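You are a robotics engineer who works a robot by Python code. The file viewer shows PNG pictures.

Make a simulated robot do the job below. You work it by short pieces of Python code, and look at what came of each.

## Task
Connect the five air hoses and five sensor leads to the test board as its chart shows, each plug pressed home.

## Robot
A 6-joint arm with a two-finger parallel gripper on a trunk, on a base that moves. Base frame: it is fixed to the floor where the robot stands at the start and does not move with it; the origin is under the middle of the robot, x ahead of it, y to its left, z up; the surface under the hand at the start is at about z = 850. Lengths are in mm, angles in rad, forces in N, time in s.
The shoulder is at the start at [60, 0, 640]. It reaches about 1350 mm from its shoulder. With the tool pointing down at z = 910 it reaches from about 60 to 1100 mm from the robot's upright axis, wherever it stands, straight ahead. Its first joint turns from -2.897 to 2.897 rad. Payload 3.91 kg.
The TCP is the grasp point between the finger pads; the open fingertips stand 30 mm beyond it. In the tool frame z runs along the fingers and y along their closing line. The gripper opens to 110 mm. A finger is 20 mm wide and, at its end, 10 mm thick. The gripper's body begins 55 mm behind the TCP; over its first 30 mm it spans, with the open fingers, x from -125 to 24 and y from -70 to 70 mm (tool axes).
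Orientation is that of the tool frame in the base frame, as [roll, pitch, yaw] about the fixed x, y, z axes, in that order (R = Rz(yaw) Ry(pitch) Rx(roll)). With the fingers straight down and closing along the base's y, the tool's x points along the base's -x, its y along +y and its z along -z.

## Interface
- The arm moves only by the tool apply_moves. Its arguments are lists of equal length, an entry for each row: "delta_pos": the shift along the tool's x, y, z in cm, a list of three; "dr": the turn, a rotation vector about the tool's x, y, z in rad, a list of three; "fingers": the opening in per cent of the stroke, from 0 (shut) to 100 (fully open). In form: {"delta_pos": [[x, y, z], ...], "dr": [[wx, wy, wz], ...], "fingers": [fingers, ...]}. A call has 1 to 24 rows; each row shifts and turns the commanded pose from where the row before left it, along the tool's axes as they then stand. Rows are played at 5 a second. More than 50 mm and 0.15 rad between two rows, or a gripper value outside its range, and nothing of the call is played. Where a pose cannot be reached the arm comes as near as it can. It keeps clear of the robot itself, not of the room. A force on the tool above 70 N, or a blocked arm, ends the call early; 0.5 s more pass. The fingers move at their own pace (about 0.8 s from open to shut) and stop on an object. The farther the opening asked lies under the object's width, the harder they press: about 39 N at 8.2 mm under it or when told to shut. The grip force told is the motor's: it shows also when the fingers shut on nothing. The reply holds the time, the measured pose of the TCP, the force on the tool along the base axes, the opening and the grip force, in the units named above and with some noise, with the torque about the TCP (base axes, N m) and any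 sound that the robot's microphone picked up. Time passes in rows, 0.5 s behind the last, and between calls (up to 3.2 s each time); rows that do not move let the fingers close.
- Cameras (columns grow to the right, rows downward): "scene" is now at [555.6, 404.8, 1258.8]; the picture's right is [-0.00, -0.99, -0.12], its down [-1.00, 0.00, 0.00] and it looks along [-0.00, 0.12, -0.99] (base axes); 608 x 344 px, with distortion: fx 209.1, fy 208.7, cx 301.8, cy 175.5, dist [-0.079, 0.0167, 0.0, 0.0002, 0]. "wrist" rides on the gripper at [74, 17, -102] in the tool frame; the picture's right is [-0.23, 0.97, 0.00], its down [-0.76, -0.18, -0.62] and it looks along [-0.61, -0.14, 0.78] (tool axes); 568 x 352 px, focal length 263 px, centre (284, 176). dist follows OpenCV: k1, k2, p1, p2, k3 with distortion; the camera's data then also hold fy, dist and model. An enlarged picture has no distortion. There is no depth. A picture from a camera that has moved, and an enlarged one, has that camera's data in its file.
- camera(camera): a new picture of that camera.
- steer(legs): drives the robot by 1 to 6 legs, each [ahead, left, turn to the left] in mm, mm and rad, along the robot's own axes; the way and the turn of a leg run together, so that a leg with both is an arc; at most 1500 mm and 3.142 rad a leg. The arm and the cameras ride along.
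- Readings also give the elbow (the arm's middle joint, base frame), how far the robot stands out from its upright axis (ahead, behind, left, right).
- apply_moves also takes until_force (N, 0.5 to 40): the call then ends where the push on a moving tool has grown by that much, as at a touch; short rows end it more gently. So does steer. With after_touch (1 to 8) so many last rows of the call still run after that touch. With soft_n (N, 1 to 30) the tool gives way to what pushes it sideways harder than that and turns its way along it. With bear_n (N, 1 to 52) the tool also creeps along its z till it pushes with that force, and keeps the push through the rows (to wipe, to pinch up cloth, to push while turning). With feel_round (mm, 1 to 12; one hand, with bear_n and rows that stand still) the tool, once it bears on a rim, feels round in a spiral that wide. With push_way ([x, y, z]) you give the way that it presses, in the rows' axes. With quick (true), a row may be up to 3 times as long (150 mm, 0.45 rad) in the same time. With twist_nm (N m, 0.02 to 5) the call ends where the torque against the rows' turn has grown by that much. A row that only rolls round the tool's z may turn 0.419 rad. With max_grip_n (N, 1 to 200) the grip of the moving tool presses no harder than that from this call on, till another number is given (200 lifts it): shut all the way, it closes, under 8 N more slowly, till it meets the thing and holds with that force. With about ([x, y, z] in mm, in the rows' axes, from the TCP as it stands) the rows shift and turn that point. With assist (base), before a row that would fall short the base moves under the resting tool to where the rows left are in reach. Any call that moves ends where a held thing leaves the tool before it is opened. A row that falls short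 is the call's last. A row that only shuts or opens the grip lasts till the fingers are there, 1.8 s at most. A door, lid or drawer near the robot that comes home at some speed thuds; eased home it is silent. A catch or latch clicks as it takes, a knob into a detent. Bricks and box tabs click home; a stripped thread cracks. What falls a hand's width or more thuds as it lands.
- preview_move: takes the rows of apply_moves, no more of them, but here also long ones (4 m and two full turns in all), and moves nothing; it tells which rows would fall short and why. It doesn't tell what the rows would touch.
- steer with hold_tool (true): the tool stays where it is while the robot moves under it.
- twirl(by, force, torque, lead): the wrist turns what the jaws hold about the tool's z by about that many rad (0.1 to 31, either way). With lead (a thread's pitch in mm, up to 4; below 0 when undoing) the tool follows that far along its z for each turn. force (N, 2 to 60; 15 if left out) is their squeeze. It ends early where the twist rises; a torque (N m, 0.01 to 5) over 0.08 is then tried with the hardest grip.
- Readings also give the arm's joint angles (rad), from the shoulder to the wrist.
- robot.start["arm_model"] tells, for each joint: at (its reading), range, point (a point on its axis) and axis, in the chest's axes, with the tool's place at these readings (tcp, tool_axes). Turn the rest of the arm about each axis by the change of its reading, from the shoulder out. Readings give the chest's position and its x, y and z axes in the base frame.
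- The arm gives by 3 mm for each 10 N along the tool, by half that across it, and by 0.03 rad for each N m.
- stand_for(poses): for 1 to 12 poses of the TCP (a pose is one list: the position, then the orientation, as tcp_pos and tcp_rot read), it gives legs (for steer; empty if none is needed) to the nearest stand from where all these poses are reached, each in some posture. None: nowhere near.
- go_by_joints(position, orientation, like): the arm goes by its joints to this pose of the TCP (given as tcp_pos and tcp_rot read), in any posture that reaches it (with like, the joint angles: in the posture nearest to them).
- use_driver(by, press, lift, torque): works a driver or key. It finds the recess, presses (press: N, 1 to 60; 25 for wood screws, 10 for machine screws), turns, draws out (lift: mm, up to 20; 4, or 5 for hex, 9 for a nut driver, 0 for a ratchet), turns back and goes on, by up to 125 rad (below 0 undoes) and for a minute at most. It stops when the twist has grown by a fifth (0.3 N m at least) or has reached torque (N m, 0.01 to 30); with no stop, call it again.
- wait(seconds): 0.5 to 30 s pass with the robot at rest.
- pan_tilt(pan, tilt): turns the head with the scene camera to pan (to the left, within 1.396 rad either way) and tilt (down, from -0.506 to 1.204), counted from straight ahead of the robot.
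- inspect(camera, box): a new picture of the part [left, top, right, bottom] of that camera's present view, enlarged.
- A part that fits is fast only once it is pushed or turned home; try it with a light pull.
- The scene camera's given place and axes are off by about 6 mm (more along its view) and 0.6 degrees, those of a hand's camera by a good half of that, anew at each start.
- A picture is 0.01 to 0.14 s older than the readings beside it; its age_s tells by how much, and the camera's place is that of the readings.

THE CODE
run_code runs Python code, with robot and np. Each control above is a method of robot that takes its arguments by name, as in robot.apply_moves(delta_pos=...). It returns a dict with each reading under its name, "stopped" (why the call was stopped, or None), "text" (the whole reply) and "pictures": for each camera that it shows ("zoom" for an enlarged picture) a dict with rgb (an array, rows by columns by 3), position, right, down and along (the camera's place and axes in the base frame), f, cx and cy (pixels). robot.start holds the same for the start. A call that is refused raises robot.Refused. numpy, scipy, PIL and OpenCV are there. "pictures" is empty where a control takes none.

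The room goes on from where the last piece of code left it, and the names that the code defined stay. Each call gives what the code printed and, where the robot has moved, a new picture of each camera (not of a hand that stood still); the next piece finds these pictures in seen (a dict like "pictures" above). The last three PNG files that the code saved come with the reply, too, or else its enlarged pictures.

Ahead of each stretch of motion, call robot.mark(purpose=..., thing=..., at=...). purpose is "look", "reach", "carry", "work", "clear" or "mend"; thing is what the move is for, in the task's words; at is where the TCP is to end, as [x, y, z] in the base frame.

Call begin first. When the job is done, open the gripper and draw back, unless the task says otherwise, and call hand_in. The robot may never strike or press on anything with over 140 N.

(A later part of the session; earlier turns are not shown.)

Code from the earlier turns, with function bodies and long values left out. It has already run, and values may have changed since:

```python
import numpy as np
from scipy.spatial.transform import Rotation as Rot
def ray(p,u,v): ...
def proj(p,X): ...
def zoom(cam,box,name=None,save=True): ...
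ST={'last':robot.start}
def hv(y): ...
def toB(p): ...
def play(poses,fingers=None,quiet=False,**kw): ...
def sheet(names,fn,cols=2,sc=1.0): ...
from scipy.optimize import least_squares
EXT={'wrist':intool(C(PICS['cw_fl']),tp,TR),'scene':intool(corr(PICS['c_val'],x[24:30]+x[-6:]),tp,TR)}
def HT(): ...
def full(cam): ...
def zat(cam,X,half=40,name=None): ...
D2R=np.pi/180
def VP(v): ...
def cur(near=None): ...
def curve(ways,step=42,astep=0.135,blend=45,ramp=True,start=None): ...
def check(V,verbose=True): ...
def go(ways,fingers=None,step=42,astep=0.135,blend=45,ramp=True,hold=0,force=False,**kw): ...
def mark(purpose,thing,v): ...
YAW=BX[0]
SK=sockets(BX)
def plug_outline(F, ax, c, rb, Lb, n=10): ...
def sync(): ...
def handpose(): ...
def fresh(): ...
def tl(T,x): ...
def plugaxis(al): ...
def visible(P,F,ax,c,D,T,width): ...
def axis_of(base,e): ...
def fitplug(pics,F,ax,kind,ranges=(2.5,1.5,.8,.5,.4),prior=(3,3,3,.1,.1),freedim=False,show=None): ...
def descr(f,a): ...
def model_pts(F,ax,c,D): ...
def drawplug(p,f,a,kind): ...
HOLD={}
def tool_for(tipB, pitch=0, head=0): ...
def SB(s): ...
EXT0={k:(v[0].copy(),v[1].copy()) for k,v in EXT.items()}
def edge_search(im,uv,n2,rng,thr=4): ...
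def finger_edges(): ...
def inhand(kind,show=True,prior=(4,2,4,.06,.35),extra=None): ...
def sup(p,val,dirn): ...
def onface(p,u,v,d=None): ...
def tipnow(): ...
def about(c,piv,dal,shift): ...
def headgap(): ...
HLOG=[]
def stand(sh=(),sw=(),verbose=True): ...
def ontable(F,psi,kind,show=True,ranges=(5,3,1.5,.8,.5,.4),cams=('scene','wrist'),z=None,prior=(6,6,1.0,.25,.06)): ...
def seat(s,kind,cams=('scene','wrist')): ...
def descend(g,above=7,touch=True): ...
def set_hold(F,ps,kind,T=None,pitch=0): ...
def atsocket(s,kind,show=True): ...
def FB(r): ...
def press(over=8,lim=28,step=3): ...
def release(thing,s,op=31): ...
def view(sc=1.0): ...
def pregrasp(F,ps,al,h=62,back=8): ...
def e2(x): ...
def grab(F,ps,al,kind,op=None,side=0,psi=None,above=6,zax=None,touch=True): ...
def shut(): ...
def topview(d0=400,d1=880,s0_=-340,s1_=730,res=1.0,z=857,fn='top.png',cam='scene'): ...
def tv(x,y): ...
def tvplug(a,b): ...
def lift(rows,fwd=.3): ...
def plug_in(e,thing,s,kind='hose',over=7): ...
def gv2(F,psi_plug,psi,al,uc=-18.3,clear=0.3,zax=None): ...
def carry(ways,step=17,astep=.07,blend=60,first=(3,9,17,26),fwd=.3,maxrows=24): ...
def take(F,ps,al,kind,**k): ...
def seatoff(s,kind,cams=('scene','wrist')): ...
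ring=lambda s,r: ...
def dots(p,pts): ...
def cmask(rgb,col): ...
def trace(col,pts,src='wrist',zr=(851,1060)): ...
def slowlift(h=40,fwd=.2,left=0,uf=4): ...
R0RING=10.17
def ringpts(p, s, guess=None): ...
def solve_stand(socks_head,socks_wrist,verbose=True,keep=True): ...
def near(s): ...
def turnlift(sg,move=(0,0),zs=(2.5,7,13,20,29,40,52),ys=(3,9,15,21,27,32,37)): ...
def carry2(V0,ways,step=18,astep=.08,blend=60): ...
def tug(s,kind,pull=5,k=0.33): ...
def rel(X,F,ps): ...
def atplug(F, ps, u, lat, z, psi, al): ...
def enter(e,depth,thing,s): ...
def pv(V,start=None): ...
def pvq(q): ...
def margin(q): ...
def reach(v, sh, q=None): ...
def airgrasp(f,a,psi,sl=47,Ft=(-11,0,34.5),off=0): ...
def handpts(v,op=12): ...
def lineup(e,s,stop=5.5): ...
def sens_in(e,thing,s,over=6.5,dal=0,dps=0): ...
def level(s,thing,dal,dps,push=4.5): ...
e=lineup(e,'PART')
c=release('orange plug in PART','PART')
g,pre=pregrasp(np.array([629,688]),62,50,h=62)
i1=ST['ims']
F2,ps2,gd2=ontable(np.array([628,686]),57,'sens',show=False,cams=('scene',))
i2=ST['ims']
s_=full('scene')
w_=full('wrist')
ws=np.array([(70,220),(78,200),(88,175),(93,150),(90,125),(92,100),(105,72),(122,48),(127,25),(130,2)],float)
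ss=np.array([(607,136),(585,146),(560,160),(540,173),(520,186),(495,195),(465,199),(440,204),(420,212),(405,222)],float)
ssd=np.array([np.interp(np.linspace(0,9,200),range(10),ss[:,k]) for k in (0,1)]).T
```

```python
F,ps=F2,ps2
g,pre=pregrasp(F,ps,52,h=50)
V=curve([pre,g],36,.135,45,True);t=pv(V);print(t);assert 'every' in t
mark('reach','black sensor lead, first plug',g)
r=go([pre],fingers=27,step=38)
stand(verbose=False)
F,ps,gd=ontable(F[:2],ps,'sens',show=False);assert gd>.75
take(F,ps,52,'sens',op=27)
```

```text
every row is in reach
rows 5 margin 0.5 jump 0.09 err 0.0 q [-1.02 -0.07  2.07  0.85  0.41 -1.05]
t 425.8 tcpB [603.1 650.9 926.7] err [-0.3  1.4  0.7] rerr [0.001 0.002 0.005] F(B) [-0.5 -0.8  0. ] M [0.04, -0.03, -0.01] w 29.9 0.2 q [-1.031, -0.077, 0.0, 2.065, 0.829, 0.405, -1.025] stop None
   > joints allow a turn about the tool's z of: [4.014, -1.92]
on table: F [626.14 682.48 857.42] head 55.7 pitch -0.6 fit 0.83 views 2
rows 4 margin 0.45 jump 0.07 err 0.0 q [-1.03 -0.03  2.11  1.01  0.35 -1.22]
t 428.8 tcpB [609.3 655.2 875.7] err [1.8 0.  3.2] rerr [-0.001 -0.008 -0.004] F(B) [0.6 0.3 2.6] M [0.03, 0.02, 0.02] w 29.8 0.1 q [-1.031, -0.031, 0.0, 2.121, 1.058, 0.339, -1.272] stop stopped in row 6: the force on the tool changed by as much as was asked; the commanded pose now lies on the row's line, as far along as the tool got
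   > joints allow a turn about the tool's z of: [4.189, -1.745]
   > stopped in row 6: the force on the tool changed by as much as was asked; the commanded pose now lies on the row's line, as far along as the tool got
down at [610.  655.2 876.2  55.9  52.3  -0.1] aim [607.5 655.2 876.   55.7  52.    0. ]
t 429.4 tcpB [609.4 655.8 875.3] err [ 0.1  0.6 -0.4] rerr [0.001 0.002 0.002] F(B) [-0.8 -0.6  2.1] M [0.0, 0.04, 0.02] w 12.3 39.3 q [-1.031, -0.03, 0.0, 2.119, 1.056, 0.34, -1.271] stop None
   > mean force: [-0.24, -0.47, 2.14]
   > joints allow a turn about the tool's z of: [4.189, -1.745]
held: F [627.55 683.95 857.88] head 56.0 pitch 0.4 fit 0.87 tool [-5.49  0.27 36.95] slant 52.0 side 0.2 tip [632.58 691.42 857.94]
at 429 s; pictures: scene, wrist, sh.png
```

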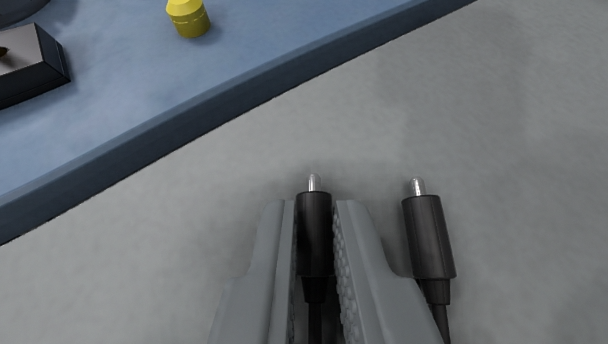

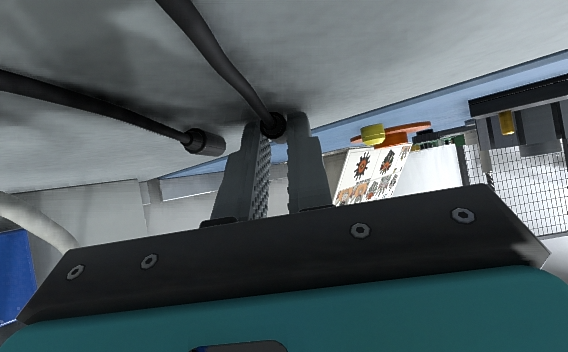

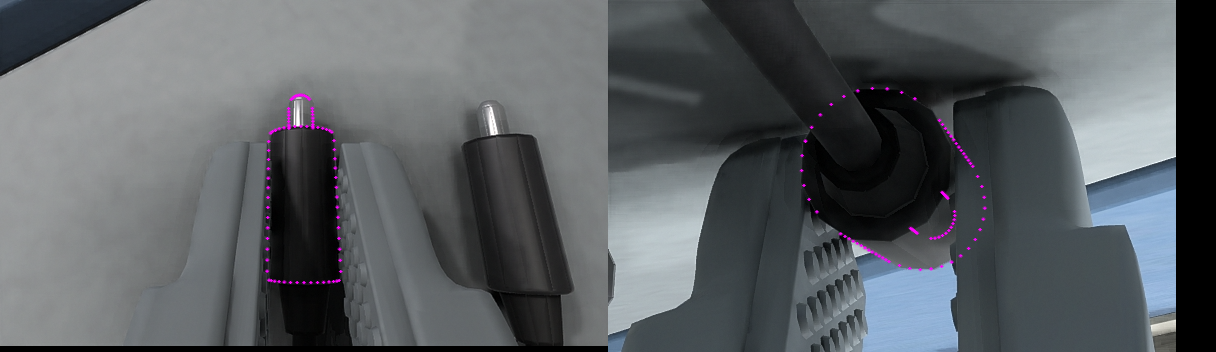

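```python
v=tool_for(SB('X1')+[-13,0,0],pitch=-1.0);print(v.round(1))
mark('carry','black sensor lead, first plug, to X1',v)
V0=turnlift(-1,move=(-25,-10),ys=(2,6,11,16,21,26,30))
ways=[[535,590,955,18,46,0],[520,380,955,5,42,0],[525,80,955,0,41,0],[560,-45,955,0,43,0],[680,55,952,0,47,0],[765,82,940,0,50,0],v]
V=np.array(list(V0)+list(curve(ways,27,.09,60,True,start=V0[-1])));check(V)
r=carry2(V0,ways,step=27,astep=.09,blend=60)
e=atsocket('X1','sens')
```

```text
[816.8  82.5 930.3  -0.2  51.    0. ]
rows 45 margin 0.28 jump 0.57 err 0.0 q [-0.19  0.05  1.93  0.57  0.35 -0.7 ]
rows 45 margin 0.28 jump 0.57 err 0.0 q [-0.19  0.05  1.93  0.57  0.35 -0.7 ]
t 434.7 tcpB [521.9 251.3 958.6] err [-0.3 -0.   3.6] rerr [ 0.005  0.007 -0.001] F(B) [-0.2  0.8 -0.2] M [0.03, 0.01, 0.02] w 12.3 38.9 q [-0.503, -0.492, 0.0, 2.278, -0.033, 0.635, 0.04] stop None
   > joints allow a turn about the tool's z of: [2.967, -2.967]
t 439.7 tcpB [819.   80.  931.4] err [ 2.2 -2.6  1.1] rerr [ 0.008  0.002 -0.006] F(B) [-0.2 -0.9 -0.5] M [0.01, -0.01, -0.01] w 12.3 38.7 q [-0.194, 0.038, 0.0, 1.927, 0.541, 0.344, -0.672] stop None
   > joints allow a turn about the tool's z of: [3.665, -2.269]
stand: dT [ 1.07 -2.04 -0.34] sd [0.11 0.11 0.15] head [-2.7  -1.18  0.46] edges 30 [('sX1', 72, 0.05), ('sX2', 52, 0.07), ('sX3', 55, 0.08), ('wX2', 53, 0.06), ('wX3', 54, 0.06), ('wX4', 54, 0.07)]
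held: F [851.61  78.61 912.04] head -0.3 pitch -1.4 fit 0.87 tool [-5.19  0.17 36.95] slant 52.2 side -0.0 tip [860.61  78.56 911.82]
to go [10.33  4.12 -0.72] head gap [  28.6 1013.1]
at 440 s; pictures: scene, wrist, sh.png
```

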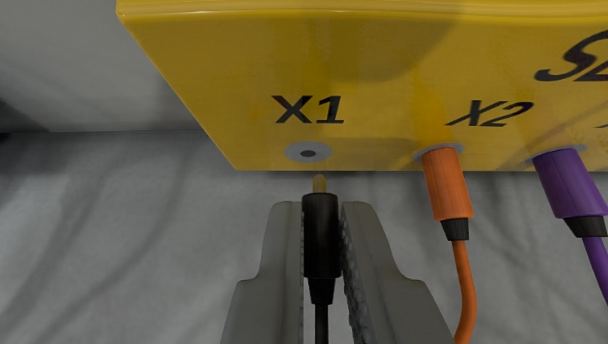

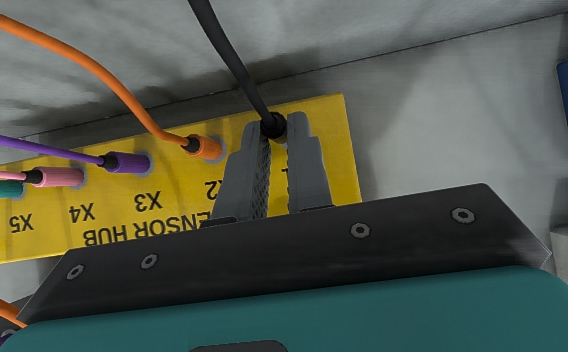

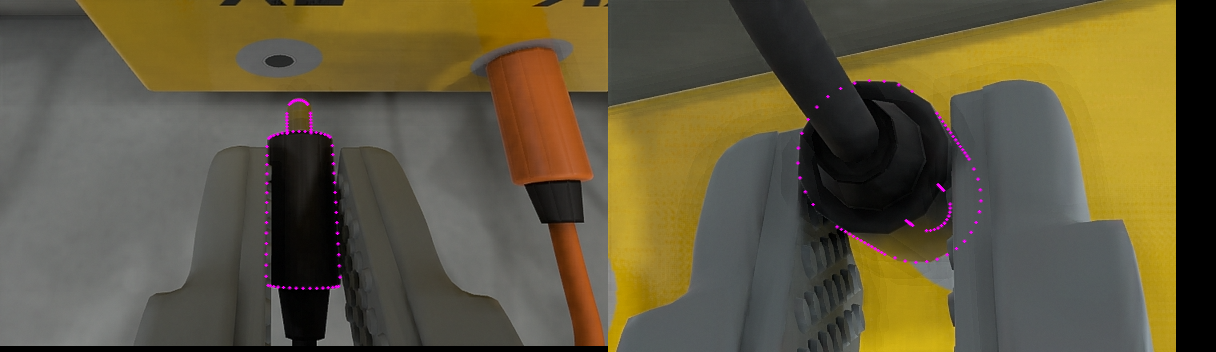

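```python
e=lineup(e*[1,.85,1],'X1')
if np.hypot(e[1],e[2])<2.2: out=sens_in(e,'black plug','X1',dal=1.0)
```

```text
stand: dT [ 0.37 -2.47  0.3 ] sd [0.11 0.11 0.15] head [-2.72 -1.11  0.49] edges 30 [('sX1', 72, 0.06), ('sX2', 52, 0.06), ('sX3', 53, 0.09), ('wX2', 54, 0.08), ('wX3', 54, 0.07), ('wX4', 53, 0.07)]
held: F [854.44  82.48 912.01] head -0.3 pitch -1.4 fit 0.9 tool [-5.18  0.18 36.95] slant 52.2 side 0.0 tip [863.44  82.43 911.8 ]
to go [ 7.5   0.25 -0.69] head gap [  25.6 1013. ]
t 443.1 tcpB [838.6  84.4 930.2] err [-6.6  1.5  0.3] rerr [-0.004  0.01   0.   ] F(B) [-16.1   4.7  -1.8] M [-0.06, 0.36, 0.15] w 12.3 39.1 q [-0.204, 0.07, 0.0, 1.894, 0.543, 0.34, -0.667] stop None
   > joints allow a turn about the tool's z of: [3.665, -2.269]
   > heard: snap
t 444.0 tcpB [838.3  84.6 929.7] err [0.3 1.  0. ] rerr [-0.002 -0.003  0.   ] F(B) [3.9 1.4 1. ] M [0.11, -0.1, 0.11] w 12.3 38.9 q [-0.204, 0.065, 0.0, 1.904, 0.571, 0.323, -0.691] stop None
   > mean force: [0.77, 2.89, 0.38]
   > joints allow a turn about the tool's z of: [3.665, -2.269]
held: F [870.94  82.9  911.22] head 0.2 pitch -0.3 fit 0.85 tool [-5.2   0.29 36.92] slant 52.2 side 0.3 tip [879.94  82.93 911.17]
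pull [3.9 1.4 1. ] gap to face -0.0 refs 4
at 444 s; pictures: scene, wrist, sh.png
```

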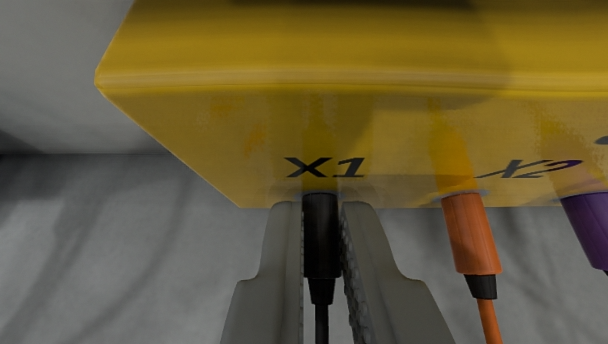

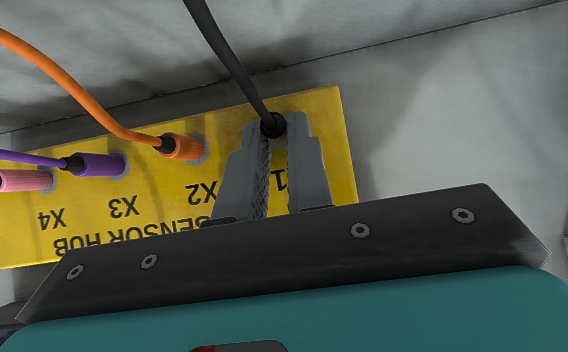

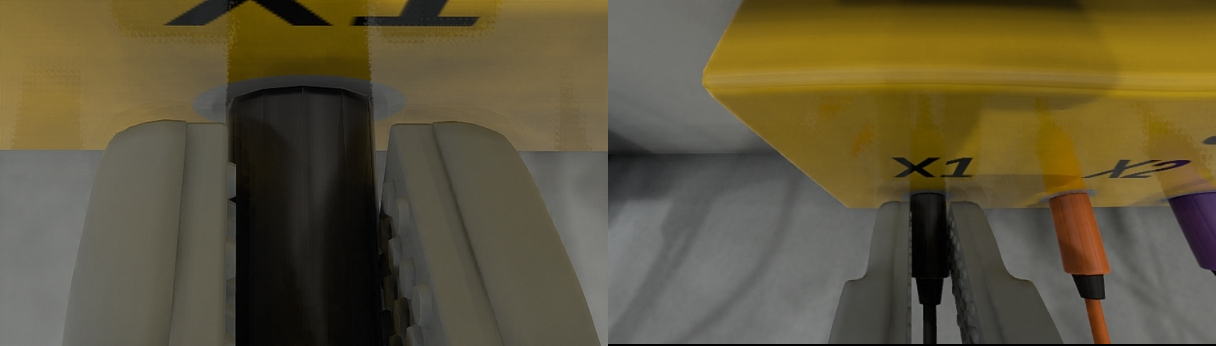

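```python
c=release('black plug in X1','X1')
stand(['X1','X2','X3'],['X1','X2','X3','X4'],verbose=False)
def seatfit(s,kind='sens',cams=('scene','wrist')):
    pics=[]
    for cm in cams:
        f=full(cm);uv=proj(f,SK[s]-hv(YAW)*14)[0];H,W=f['rgb'].shape[:2]
        if (SK[s]-f['position'])@f['along']>20 and 15<uv[0]<W-15 and 15<uv[1]<H-15 and not(cm=='wrist' and uv[1]>250-uv[0]*.15): pics.append(zat(cm,SK[s]-hv(YAW)*14,24))
    if not pics: return []
    f,a,d,gd=fitplug(pics,SK[s],hv(YAW),kind,ranges=(2.5,1.5,.8,.5,.4),prior=(3,1,1,.1,.1));o=toB(f)-SB(s);aB=toB(a)
    print(s,'offset',o.round(2),'yaw',round(aB[1]/D2R,1),'pitch',round(aB[2]/D2R,1),'fit',round(gd,2),'views',len(pics));return [drawplug(p,f,a,kind) for p in pics]
ims=seatfit('X1')+seatfit('X2')+seatfit('X3')
sheet(ims,'sh.png',2)
mark('reach','black sensor lead, second plug',np.array([500,400,880,85,46,0.]))
r=go([c+[-34,0,38,0,0,0],[660,130,1030,25,44,0],[500,290,1040,70,42,0]],fingers=28,step=42)
stand(verbose=False)
im=topview(340,880,0,750,res=0.8)
```

```text
X1 offset [0.03 0.03 0.06] yaw -0.1 pitch -0.4 fit 0.89 views 2
X2 offset [ 0.32 -0.19 -0.15] yaw 1.1 pitch 0.7 fit 0.94 views 2
X3 offset [ 0.55 -0.44  0.  ] yaw -0.2 pitch 0.3 fit 1.0 views 1
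rows 13 margin 0.51 jump 0.12 err 0.0001 q [-0.27 -0.37  2.05  0.74  1.36 -1.51]
t 448.0 tcpB [ 497.7  289.6 1042.5] err [-2.3 -0.4  2.5] rerr [ 0.003 -0.006  0.004] F(B) [0.2 1.  1. ] M [-0.02, 0.0, 0.0] w 31.2 0.0 q [-0.264, -0.379, 0.0, 2.056, 0.742, 1.368, -1.508] stop None
   > joints allow a turn about the tool's z of: [4.363, -1.396]
at 448 s; pictures: scene, wrist, sh.png, top.png
```

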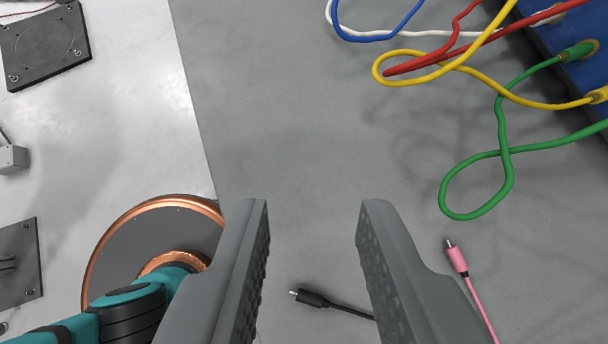

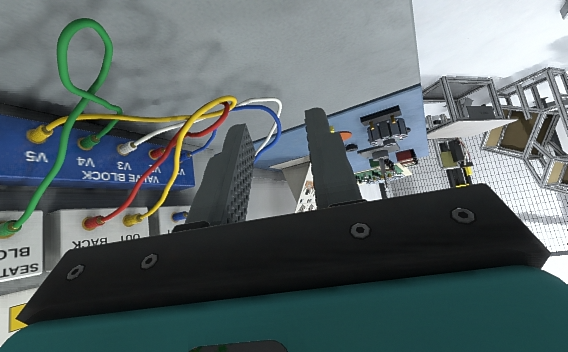

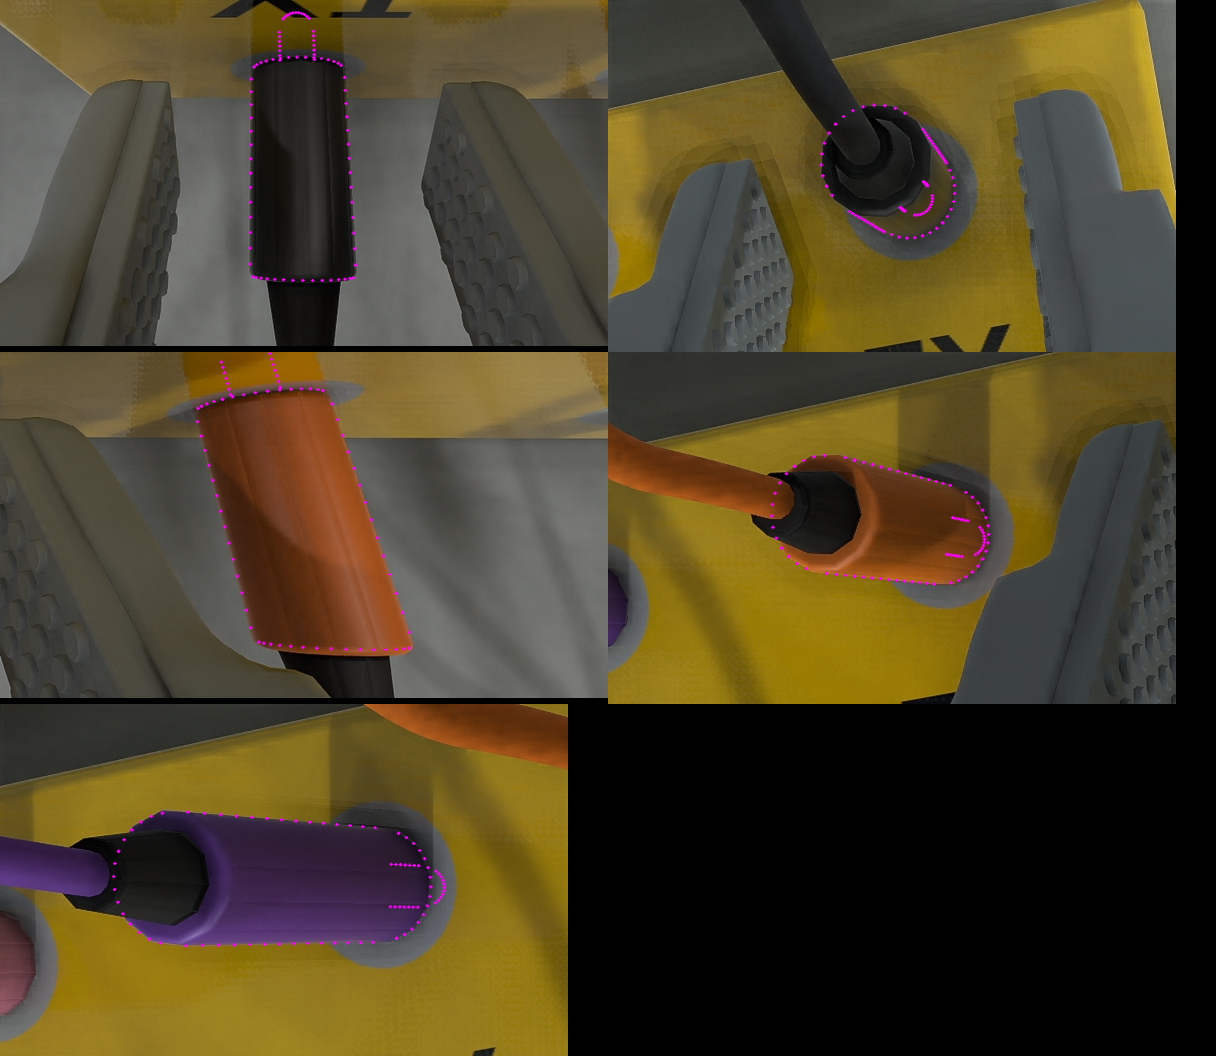

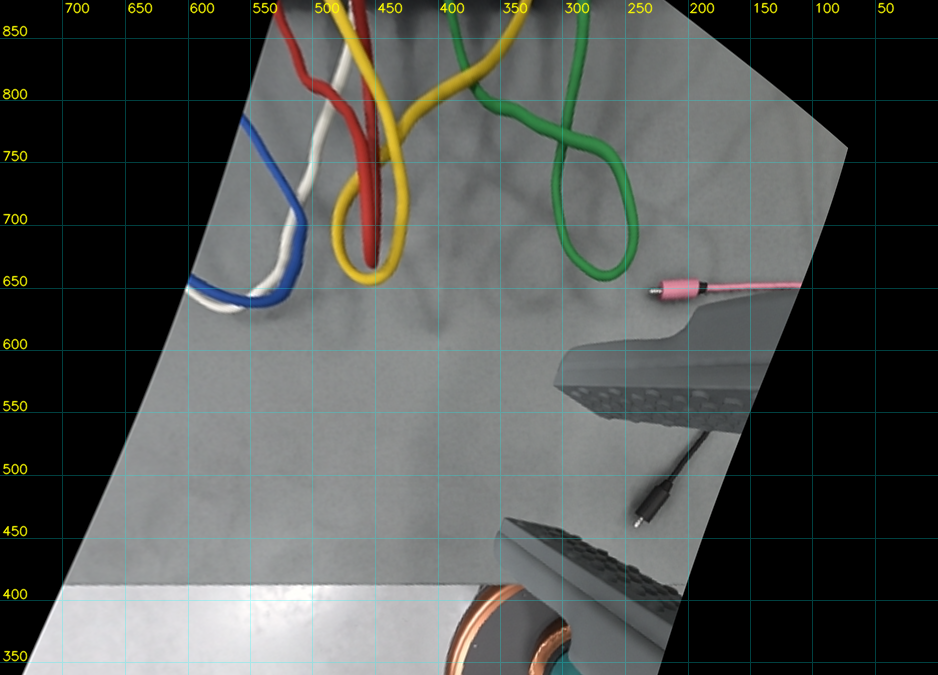

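```python
F,ps,gd=ontable(np.array([466,237]),142,'sens',show=False,cams=('scene',));assert gd>.7
sync()
for al in (47,45,43):
    g,pre=pregrasp(F,ps,al,h=48)
    V=curve([pre,g,g+[0,0,-3,0,0,0]],36,.135,45,True);t=pv(V);print(al,t[:150]);ok=check(V)
    if ok and 'every' in t: break
assert ok and 'every' in t
mark('reach','black sensor lead, second plug',g)
r=go([pre],fingers=27,step=38)
stand(verbose=False)
F,ps,gd=ontable(F[:2],ps,'sens',show=True);assert gd>.75
take(F,ps,al,'sens',op=27)
```

```text
on table: F [465.73 233.17 848.04] head 142.1 pitch 0.5 fit 0.8 views 1
47 would fall short: row 10 (row 10: the arm would meet the robot's body; short by 9.0 mm and 0.052 rad; another posture of the arm reaches the last pose
rows 12 margin -0.02 jump 0.14 err 0.0 q [-0.24 -0.02  2.09  0.35  1.82 -2.72]
45 every row is in reach
rows 12 margin 0.01 jump 0.14 err 0.0 q [-0.25 -0.03  2.09  0.34  1.8  -2.71]
43 every row is in reach
rows 12 margin 0.03 jump 0.13 err 0.0 q [-0.25 -0.04  2.09  0.33  1.78 -2.71]
rows 11 margin -0.0 jump 0.13 err 0.0 q [-0.24 -0.06  2.01  0.33  1.87 -2.68]
Traceback (most recent call last):
  File "code156", line 9, in <module>
    r=go([pre],fingers=27,step=38)
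  File "code18", line 39, in go
    if not check(V) and not force: raise RuntimeError('path check failed')
                                   ^^^^^^^^^^^^^^^^^^^^^^^^^^^^^^^^^^^^^^^
RuntimeError: path check failed
at 448 s; pictures: scene, wrist, 2572_zoom.png
```

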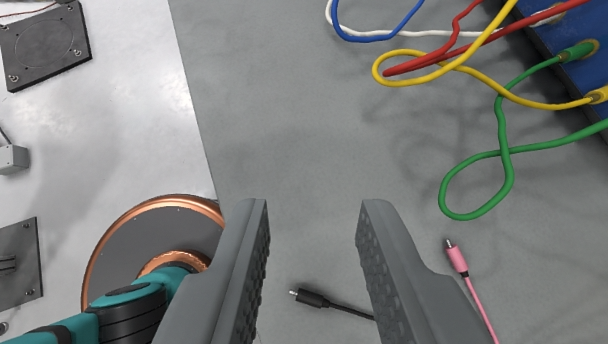

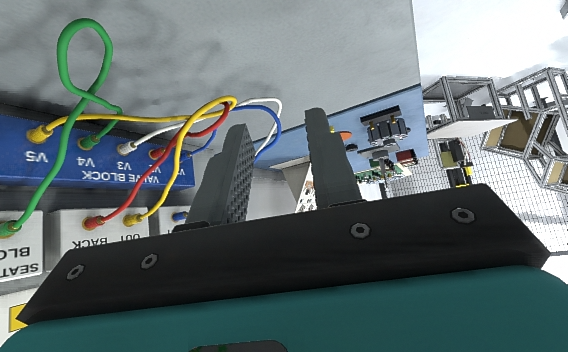

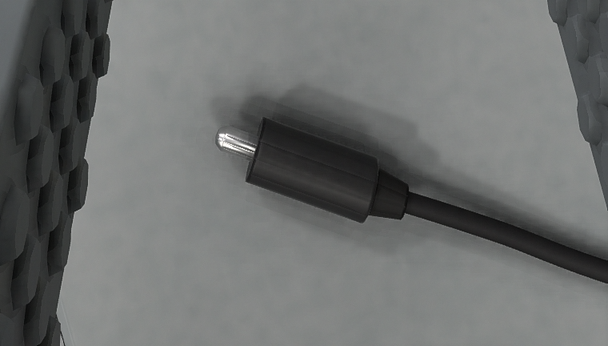

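```python
F=np.array([466.,237.,857.7]);al=43;psi=131
g=gv2(F,ps,psi,al);pre=g+np.r_[-8*e2(psi),48,0,0,0]
V=curve([pre,g,g+[0,0,-3,0,0,0]],36,.135,45,True);t=pv(V);print(t[:150]);assert check(V) and 'every' in t
mark('reach','black sensor lead, second plug',g)
r=go([pre],fingers=29,step=38)
stand(verbose=False)
F,ps,gd=ontable(F[:2],ps,'sens',show=True);assert gd>.75
take(F,ps,al,'sens',op=29,psi=psi+1)
```

```text
every row is in reach
rows 11 margin 0.15 jump 0.13 err 0.0 q [-0.21 -0.07  2.12  0.42  1.73 -2.58]
rows 10 margin 0.12 jump 0.13 err 0.0 q [-0.2  -0.09  2.04  0.42  1.82 -2.55]
t 450.5 tcpB [496.  209.1 923.9] err [ 2.  -1.1 -2.4] rerr [-0.    -0.003 -0.002] F(B) [-0.  -0.1  0.5] M [-0.01, -0.01, -0.01] w 31.2 0.0 q [-0.201, -0.093, 0.0, 2.04, 0.422, 1.819, -2.552] stop None
   > joints allow a turn about the tool's z of: [5.236, -0.175]
on table: F [466.04 236.99 857.74] head 142.1 pitch -0.3 fit 0.89 views 2
rows 4 margin 0.13 jump 0.02 err 0.0001 q [-0.22 -0.07  2.1   0.41  1.75 -2.58]
t 453.4 tcpB [491.3 213.4 879.2] err [ 2.3 -2.9  4.4] rerr [ 0.005 -0.005  0.005] F(B) [-0.5  1.   2.5] M [0.07, 0.04, 0.0] w 31.2 0.2 q [-0.209, -0.072, 0.0, 2.108, 0.414, 1.74, -2.588] stop stopped in row 6: the force on the tool changed by as much as was asked; the commanded pose now lies on the row's line, as far along as the tool got
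   > joints allow a turn about the tool's z of: [5.585, -0.349]
   > stopped in row 6: the force on the tool changed by as much as was asked; the commanded pose now lies on the row's line, as far along as the tool got
down at [489.5 214.5 877.6 131.7  43.2   0.1] aim [489.  216.3 878.3 132.   43.    0. ]
t 453.9 tcpB [492.3 213.7 877.9] err [ 1.   0.3 -1.3] rerr [-0.002  0.01   0.   ] F(B) [ 0.2  0.1 -0.9] M [0.02, -0.02, -0.01] w 12.1 39.0 q [-0.211, -0.073, 0.0, 2.107, 0.41, 1.735, -2.587] stop None
   > mean force: [-0.05, 0.21, 0.67]
   > joints allow a turn about the tool's z of: [5.585, -0.349]
held: F [467.76 238.81 858.83] head 132.0 pitch 1.0 fit 0.98 tool [-9.88  0.18 36.84] slant 41.7 side 0.3 tip [461.73 245.49 858.99]
at 454 s; pictures: scene, wrist, sh.png
```

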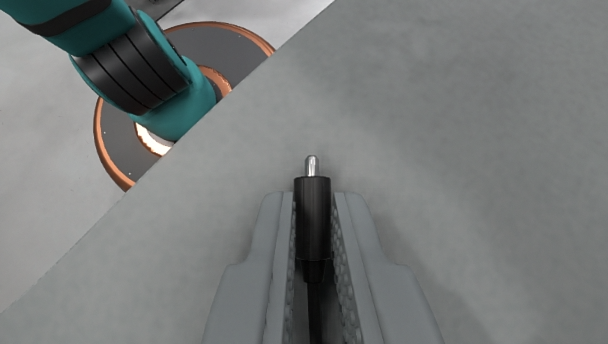

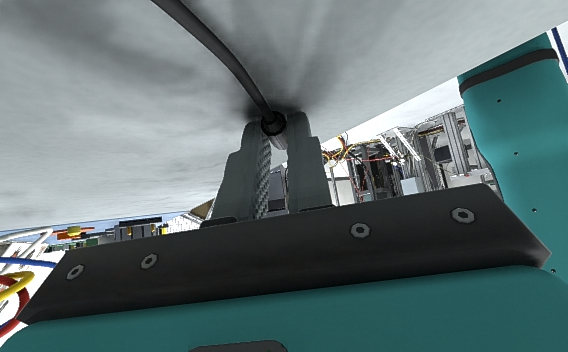

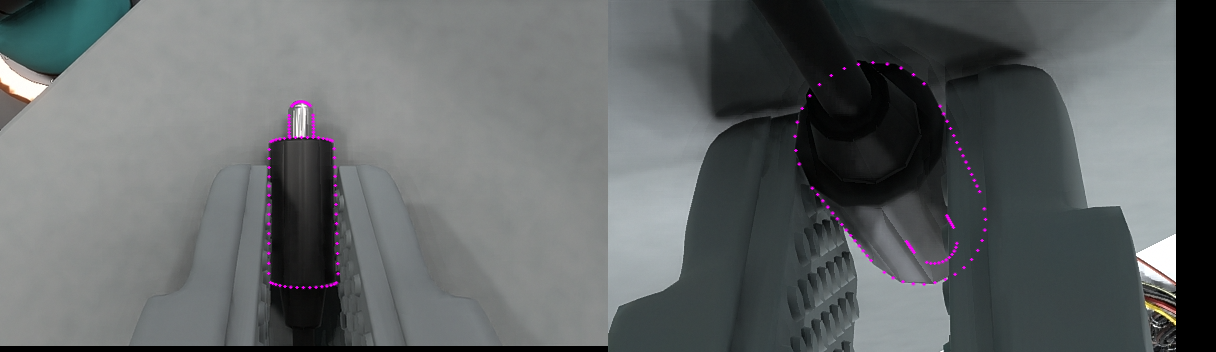

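```python
v=tool_for(SB('END')+[-13,0,0],pitch=-0.5);print(v.round(1))
mark('carry','black sensor lead, second plug, to END',v)
V0=turnlift(-1,move=(8,-6))
r=carry2(V0,[[545,175,970,62,42,0],[650,95,1025,18,41,0],[760,64,1050,2,41,0],v],step=20,astep=.09)
e=atsocket('END','sens')
```

```text
[ 817.2   62.5 1052.5   -0.3   41.2    0. ]
rows 32 margin 0.21 jump 0.1 err 0.0001 q [-0.17  0.05  1.65  0.24  0.76 -0.37]
t 457.6 tcpB [572.1 156.  982.9] err [ 1.6  0.4 -0.1] rerr [-0.004 -0.007 -0.001] F(B) [-0.   0.7 -0.6] M [0.01, 0.01, 0.02] w 12.4 38.6 q [-0.026, -0.25, 0.0, 2.068, 0.763, 1.215, -1.552] stop None
   > joints allow a turn about the tool's z of: [4.538, -1.396]
t 461.4 tcpB [ 818.4   65.7 1051.6] err [ 1.2  3.2 -0.9] rerr [-0.005 -0.    -0.005] F(B) [-0.5 -0.1 -0.4] M [-0.03, 0.0, -0.01] w 12.4 38.9 q [-0.176, 0.042, 0.0, 1.653, 0.246, 0.757, -0.375] stop None
   > joints allow a turn about the tool's z of: [3.316, -2.618]
stand: dT [ 0.95 -2.12  0.71] sd [0.07 0.1  0.08] head [-2.9  -1.26  0.15] edges 30 [('sEND', 72, 0.04), ('sHOME', 72, 0.05), ('sPART', 43, 0.05), ('wHOME', 72, 0.04), ('wPART', 53, 0.06), ('wX2', 54, 0.05), ('wLOW', 54, 0.05), ('wX3', 54, 0.07)]
held: F [ 851.26   63.8  1035.81] head -0.6 pitch 22.3 fit 0.94 tool [-13.09  -0.06  33.18] slant 18.9 side -0.6 tip [ 859.59   63.71 1039.23]
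to go [11.35 -1.19 -8.01] head gap [  15.4 1128.9]
at 463 s; pictures: scene, wrist, sh.png
```

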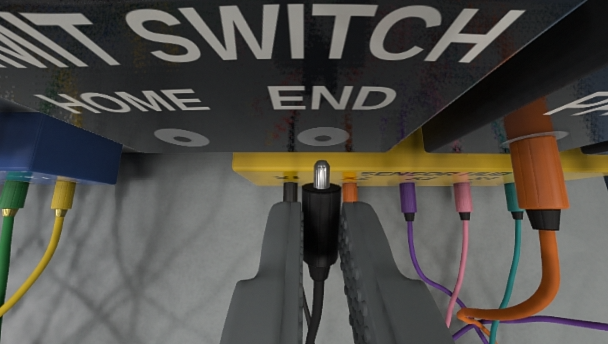

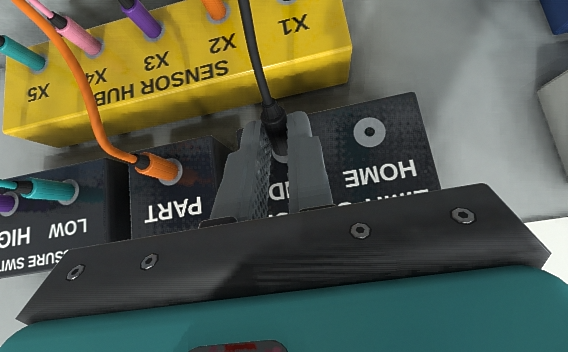

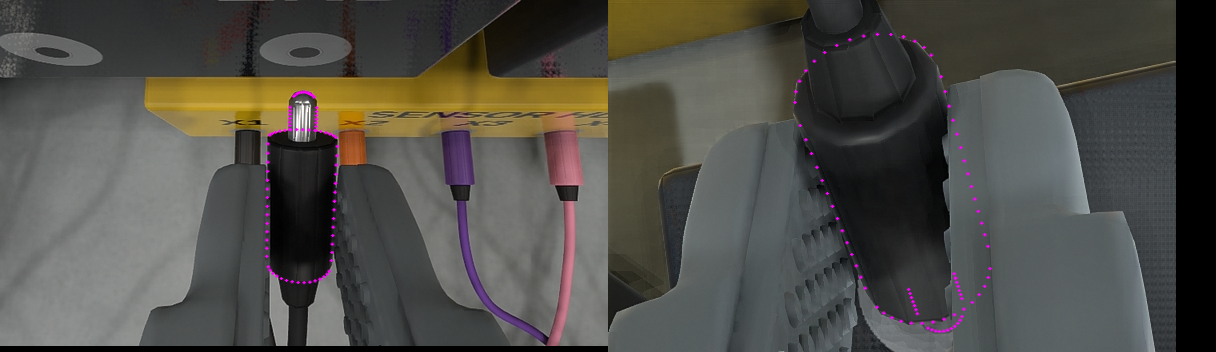

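```python
sync();c=cur();T=HT()
sc=toB(tl(T,HOLD['F']+HOLD['a']*6.6));d_=SB('END')-sc;print(sc,d_)
mark('mend','black plug: pin tip into the mouth of END',c+np.r_[d_,0,0,0])
sh=np.r_[d_[0]-6.5,d_[1],d_[2],0,0,0]
r=play([VP(c+sh*t) for t in (.45,.85,1)],quiet=True)
e=atsocket('END','sens')
sc=toB(tl(HT(),HOLD['F']+HOLD['a']*6.6));d_=SB('END')-sc;print(sc,d_)
```

```text
[ 857.3656914    63.73265491 1038.32253445] [13.57417085 -1.21589107 -7.09969081]
stand: dT [ 0.63 -0.6   0.55] sd [0.11 0.13 0.07] head [-3.27  2.88 -2.93] edges 27 [('sEND', 16, 0.23), ('wHOME', 72, 0.03), ('wPART', 54, 0.05), ('wX2', 54, 0.06), ('wLOW', 54, 0.05), ('wX3', 54, 0.08)]
held: F [ 856.79   60.9  1028.24] head -0.9 pitch 20.1 fit 0.6 tool [-12.16   0.09  31.76] slant 21.2 side -0.8 tip [ 865.25   60.76 1031.32]
to go [ 5.69  1.75 -0.1 ] head gap [   8.2 1120.9]
[ 862.99100903   60.8001732  1030.49974038] [7.94885323 1.71659065 0.72310326]
at 464 s; pictures: scene, wrist, sh.png
```

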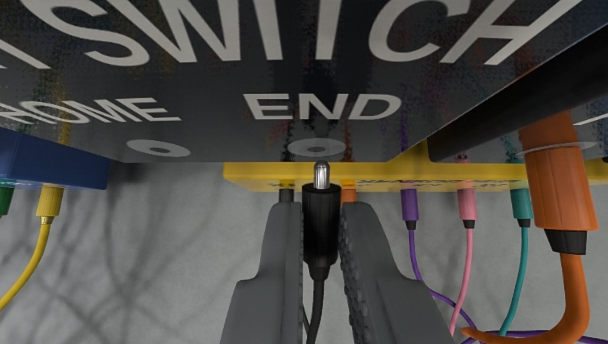

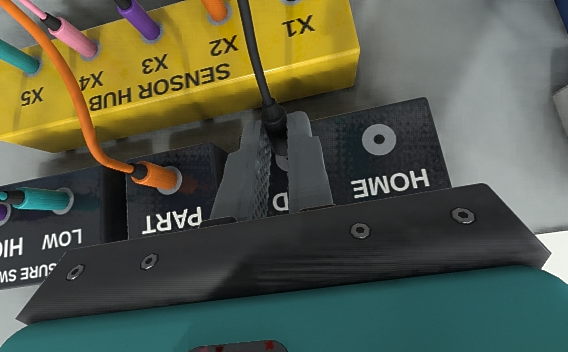

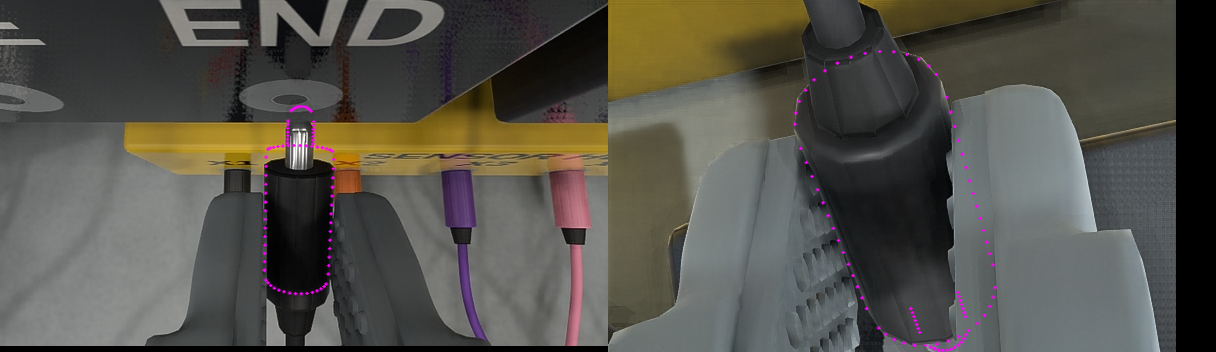

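```python
print([h[2].round(3) for h in HLOG[-4:]])
def stand_fix(socks_head,socks_wrist,h0,verbose=True):
    T=fresh();obs=[];nn=hv(YAW)
    def head(e): return EXT0['scene'][0]+EXT0['scene'][1]@e[:3],EXT0['scene'][1]@Rot.from_rotvec(e[3:]).as_matrix()
    EXT['scene']=head(h0)
    for cam,ss in (('scene',socks_head),('wrist',socks_wrist)):
        f=full(cam);H,W=f['rgb'].shape[:2]
        for s in ss:
            uv=proj(f,SK[s])[0];d=SK[s]-f['position'];L=np.linalg.norm(d)
            if d@f['along']<.45*L or not(4<uv[0]<W-4 and 2<uv[1]<H-2) or d@nn<.2*L or (cam=='wrist' and uv[1]>262-uv[0]*.15): continue
            o=ringpts(zat(cam,SK[s],20),s)
            if o is not None: obs.append((cam,s,o[0],o[2]))
    def res(x,split=False):
        R=Rot.from_rotvec(x[3:6]).as_matrix()@T[1];p=T[0]+x[:3];ex={'wrist':EXT['wrist'],'scene':head(x[6:12])};out=[]
        for cam,s,xy,_ in obs:
            o=p+R@ex[cam][0];d=np.c_[xy,np.ones(len(xy))]@(R@ex[cam][1]).T;Q=o+d*((SK[s]-o)@nn/(d@nn))[:,None]
            out.append((np.linalg.norm(Q-SK[s],axis=1)-R0RING)/.45)
        if split: return out
        return np.concatenate(out+[x[:6]/np.repeat([1.5,.002],3),(x[6:]-h0)/[.15,.15,.15,.001,.001,.001]])
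    s=least_squares(res,np.r_[np.zeros(6),h0],loss='cauchy',f_scale=2,x_scale=np.tile(np.repeat([1,.005],3),2));x=s.x
    EXT['scene']=head(x[6:]);ST['T']=ST['Tb']=(T[0]+x[:3],Rot.from_rotvec(x[3:6]).as_matrix()@T[1]);ST['nobs']=len(obs)
    if verbose: print('stand: dT',toB(x[:3]).round(2),'head',x[6:9].round(2),[(c[0]+s_,len(xy),round(float(np.sqrt(np.mean(r_**2))*.45),2)) for (c,s_,xy,_),r_ in zip(obs,res(x,True))])
HGOOD=HLOG[-2][2].copy();HLOG.pop()
HOLD['F']=np.array([-13.09,-0.06,33.18]);HOLD['a']=plugaxis(18.9)[0]
nb=near('END');stand_fix(nb,nb[1:],HGOOD);ims=inhand('sens')
sc=toB(tl(HT(),HOLD['F']+HOLD['a']*6.6));d_=SB('END')-sc;print(sc,d_)
```

```text
[array([-0.028,  2.01 ,  0.018, -0.001,  0.001, -0.001]), array([-0.076,  1.96 ,  0.206, -0.001,  0.   , -0.   ]), array([-2.898, -1.259,  0.152,  0.002,  0.001, -0.001]), array([-3.266,  2.876, -2.931, -0.001, -0.   , -0.001])]
stand: dT [ 0.42 -0.64  0.79] head [-2.88 -1.24  0.15] [('sEND', 51, 0.06), ('sHOME', 72, 0.06), ('wHOME', 72, 0.04), ('wPART', 54, 0.05), ('wX2', 54, 0.05), ('wLOW', 54, 0.04), ('wX3', 54, 0.07)]
held: F [ 858.27   60.7  1027.89] head -0.6 pitch 22.5 fit 0.89 tool [-13.1   -0.05  33.1 ] slant 18.7 side -0.6 tip [ 866.58   60.61 1031.33]
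[ 864.3631162    60.6358721  1030.41093969] [6.57674605 1.88089174 0.81190395]
at 464 s; pictures: sh.png
```

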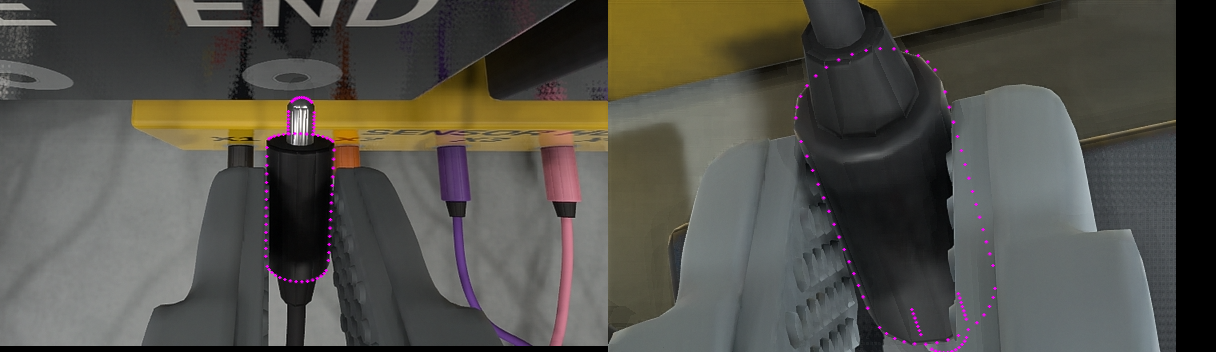

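```python
sync();c=cur()
V=[c+[k,1.3,0.8,0,0,0] for k in (1,2.5,4,5.5,7,8.2)]
r=play([VP(v) for v in V],until_force=4)
stand_fix(nb[1:],nb[1:],HGOOD);ims=inhand('sens')
sc=toB(tl(HT(),HOLD['F']+HOLD['a']*6.6));d_=SB('END')-sc;print(sc,d_)
```

```text
t 466.0 tcpB [ 832.   64. 1045.] err [-2.7  2.   0.1] rerr [-0.    -0.002 -0.   ] F(B) [-0.1  1.7  1.8] M [0.01, -0.04, 0.02] w 12.4 39.2 q [-0.178, 0.063, 0.0, 1.642, 0.251, 0.744, -0.379] stop stopped in row 6: the force on the tool changed by as much as was asked; the commanded pose now lies on the row's line, as far along as the tool got
   > joints allow a turn about the tool's z of: [3.316, -2.618]
   > stopped in row 6: the force on the tool changed by as much as was asked; the commanded pose now lies on the row's line, as far along as the tool got
stand: dT [ 0.14 -1.82  0.67] head [-2.9  -1.26  0.15] [('wHOME', 72, 0.03), ('wPART', 53, 0.04), ('wX2', 44, 0.05), ('wLOW', 54, 0.04), ('wX3', 54, 0.07)]
held: F [ 864.47   62.56 1027.86] head -0.2 pitch 20.7 fit 0.9 tool [-12.8    0.07  33.64] slant 20.7 side -0.3 tip [ 872.88   62.53 1031.04]
[ 870.63945204   62.53625774 1030.18869227] [ 0.30041022 -0.0194939   1.03415137]
at 466 s; pictures: scene, wrist, sh.png
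```

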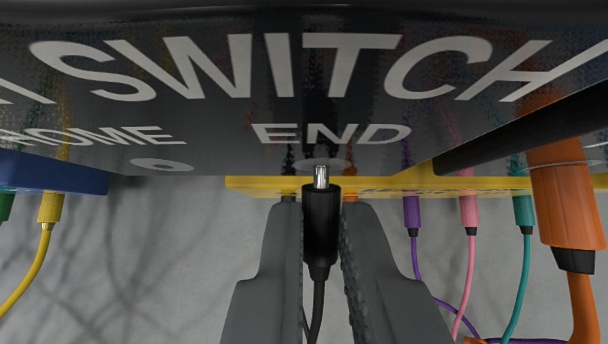

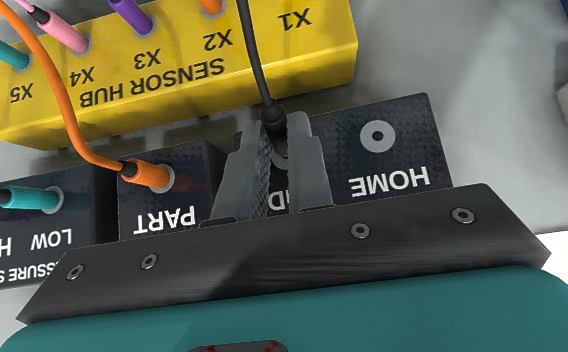

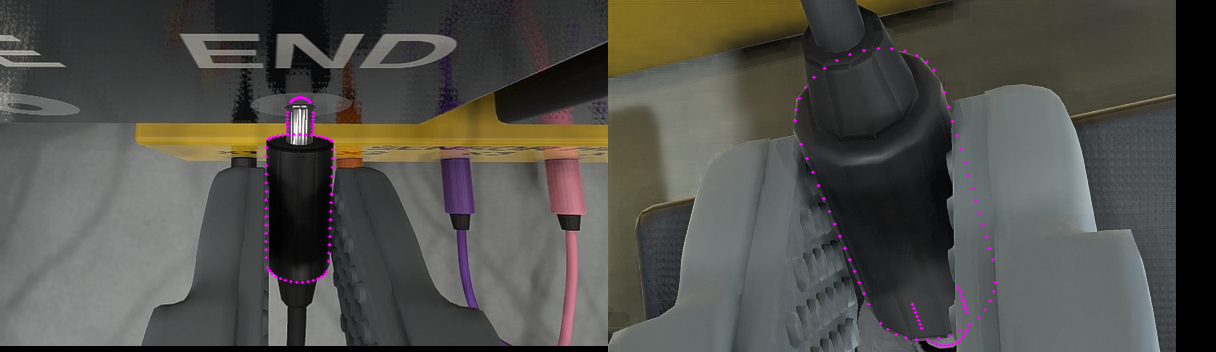

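```python
c=cur();piv=np.array([-1.45,0,29.2])
V=[about(c,piv,-2.7*t,np.array([0.8+0.8*t,0,7.9*t])) for t in (.1,.25,.42,.6,.76,.9,1)]
mark('mend','black plug: swing it level in the mouth of END',V[-1])
r=play([VP(v) for v in V],until_force=12)
HOLD['a']=plugaxis(36)[0];HOLD['F']=piv+12.3*HOLD['a']
stand_fix(nb[1:],nb[1:],HGOOD);ims=inhand('sens')
print(SB('END')-tipnow(),headgap())
```

```text
t 467.9 tcpB [ 832.8   63.5 1052.4] err [-1.9 -0.6 -1.4] rerr [0.002 0.021 0.002] F(B) [-7.7  1.2 -5.5] M [-0.14, 0.36, 0.02] w 12.4 39.5 q [-0.183, 0.082, 0.0, 1.59, 0.206, 0.836, -0.339] stop None
   > joints allow a turn about the tool's z of: [3.316, -2.618]
stand: dT [ 0.03 -0.46  0.25] head [-2.9  -1.26  0.15] [('wHOME', 72, 0.04), ('wPART', 54, 0.05), ('wX2', 48, 0.06), ('wLOW', 54, 0.04), ('wX3', 55, 0.07)]
held: F [ 865.48   62.55 1029.87] head 0.2 pitch 6.9 fit 0.98 tool [-11.03   0.14  36.89] slant 30.7 side 0.1 tip [ 874.42   62.58 1030.95]
[-3.47728608 -0.06385591  0.2682932 ] (np.float64(-4.114598767366147), np.float64(1126.7176821581197))
at 468 s; pictures: scene, wrist, sh.png
```

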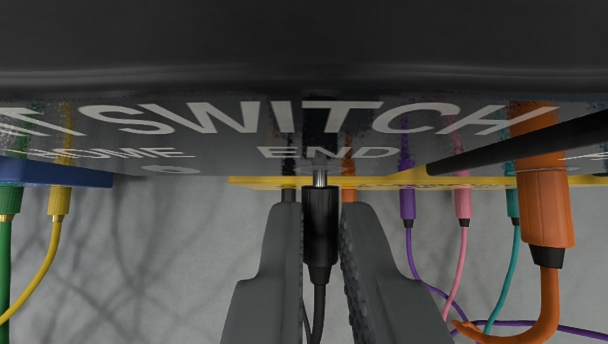

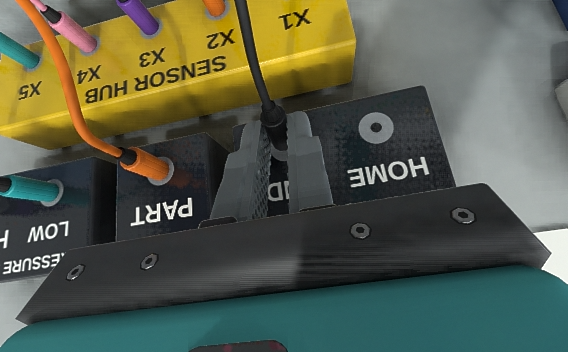

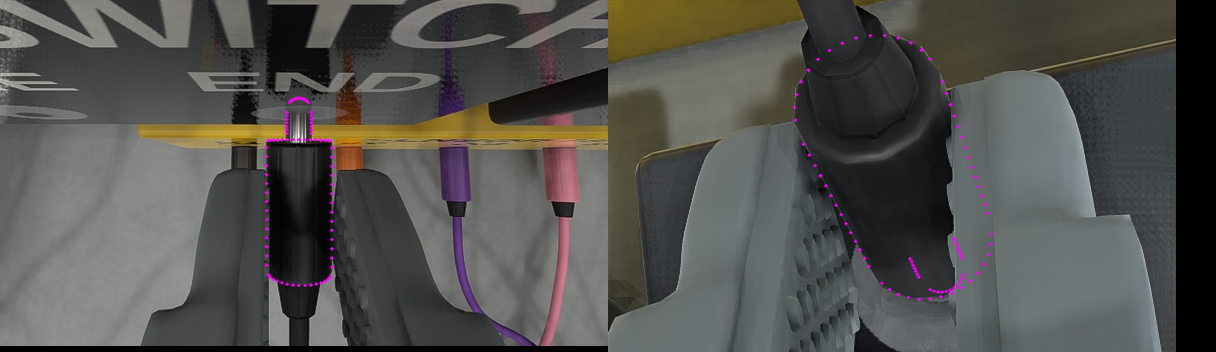

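```python
c=cur();piv=np.array([5,0,26.5])
V=[about(c,piv,0,np.array([0.6*t,0,3.4*t])) for t in (.3,.6,.85,1)]
r=play([VP(v) for v in V],until_force=12)
HOLD['a']=plugaxis(36.5)[0];HOLD['F']=piv+19*HOLD['a']
stand_fix(nb[1:],nb[1:],HGOOD);ims=inhand('sens')
print(SB('END')-tipnow(),headgap())
```

```text
t 469.0 tcpB [ 833.4   63.6 1055.9] err [-1.9 -0.4 -1.3] rerr [0.002 0.016 0.002] F(B) [-6.8  0.6 -3.6] M [-0.16, 0.24, 0.04] w 12.4 39.1 q [-0.185, 0.082, 0.0, 1.585, 0.202, 0.84, -0.335] stop None
   > joints allow a turn about the tool's z of: [3.316, -2.618]
stand: dT [-0.23 -2.44  0.06] head [-2.9  -1.26  0.15] [('wHOME', 72, 0.03), ('wPART', 54, 0.04), ('wX2', 42, 0.06), ('wLOW', 54, 0.05), ('wX3', 53, 0.07)]
held: F [ 865.9    62.66 1031.04] head -0.0 pitch 0.7 fit 0.95 tool [-9.37  0.15 38.71] slant 37.0 side -0.1 tip [ 874.9    62.65 1031.15]
[-3.96153588 -0.13690984  0.0719833 ] (np.float64(-4.64186122577587), np.float64(1130.3476247362657))
at 469 s; pictures: scene, wrist, sh.png
```

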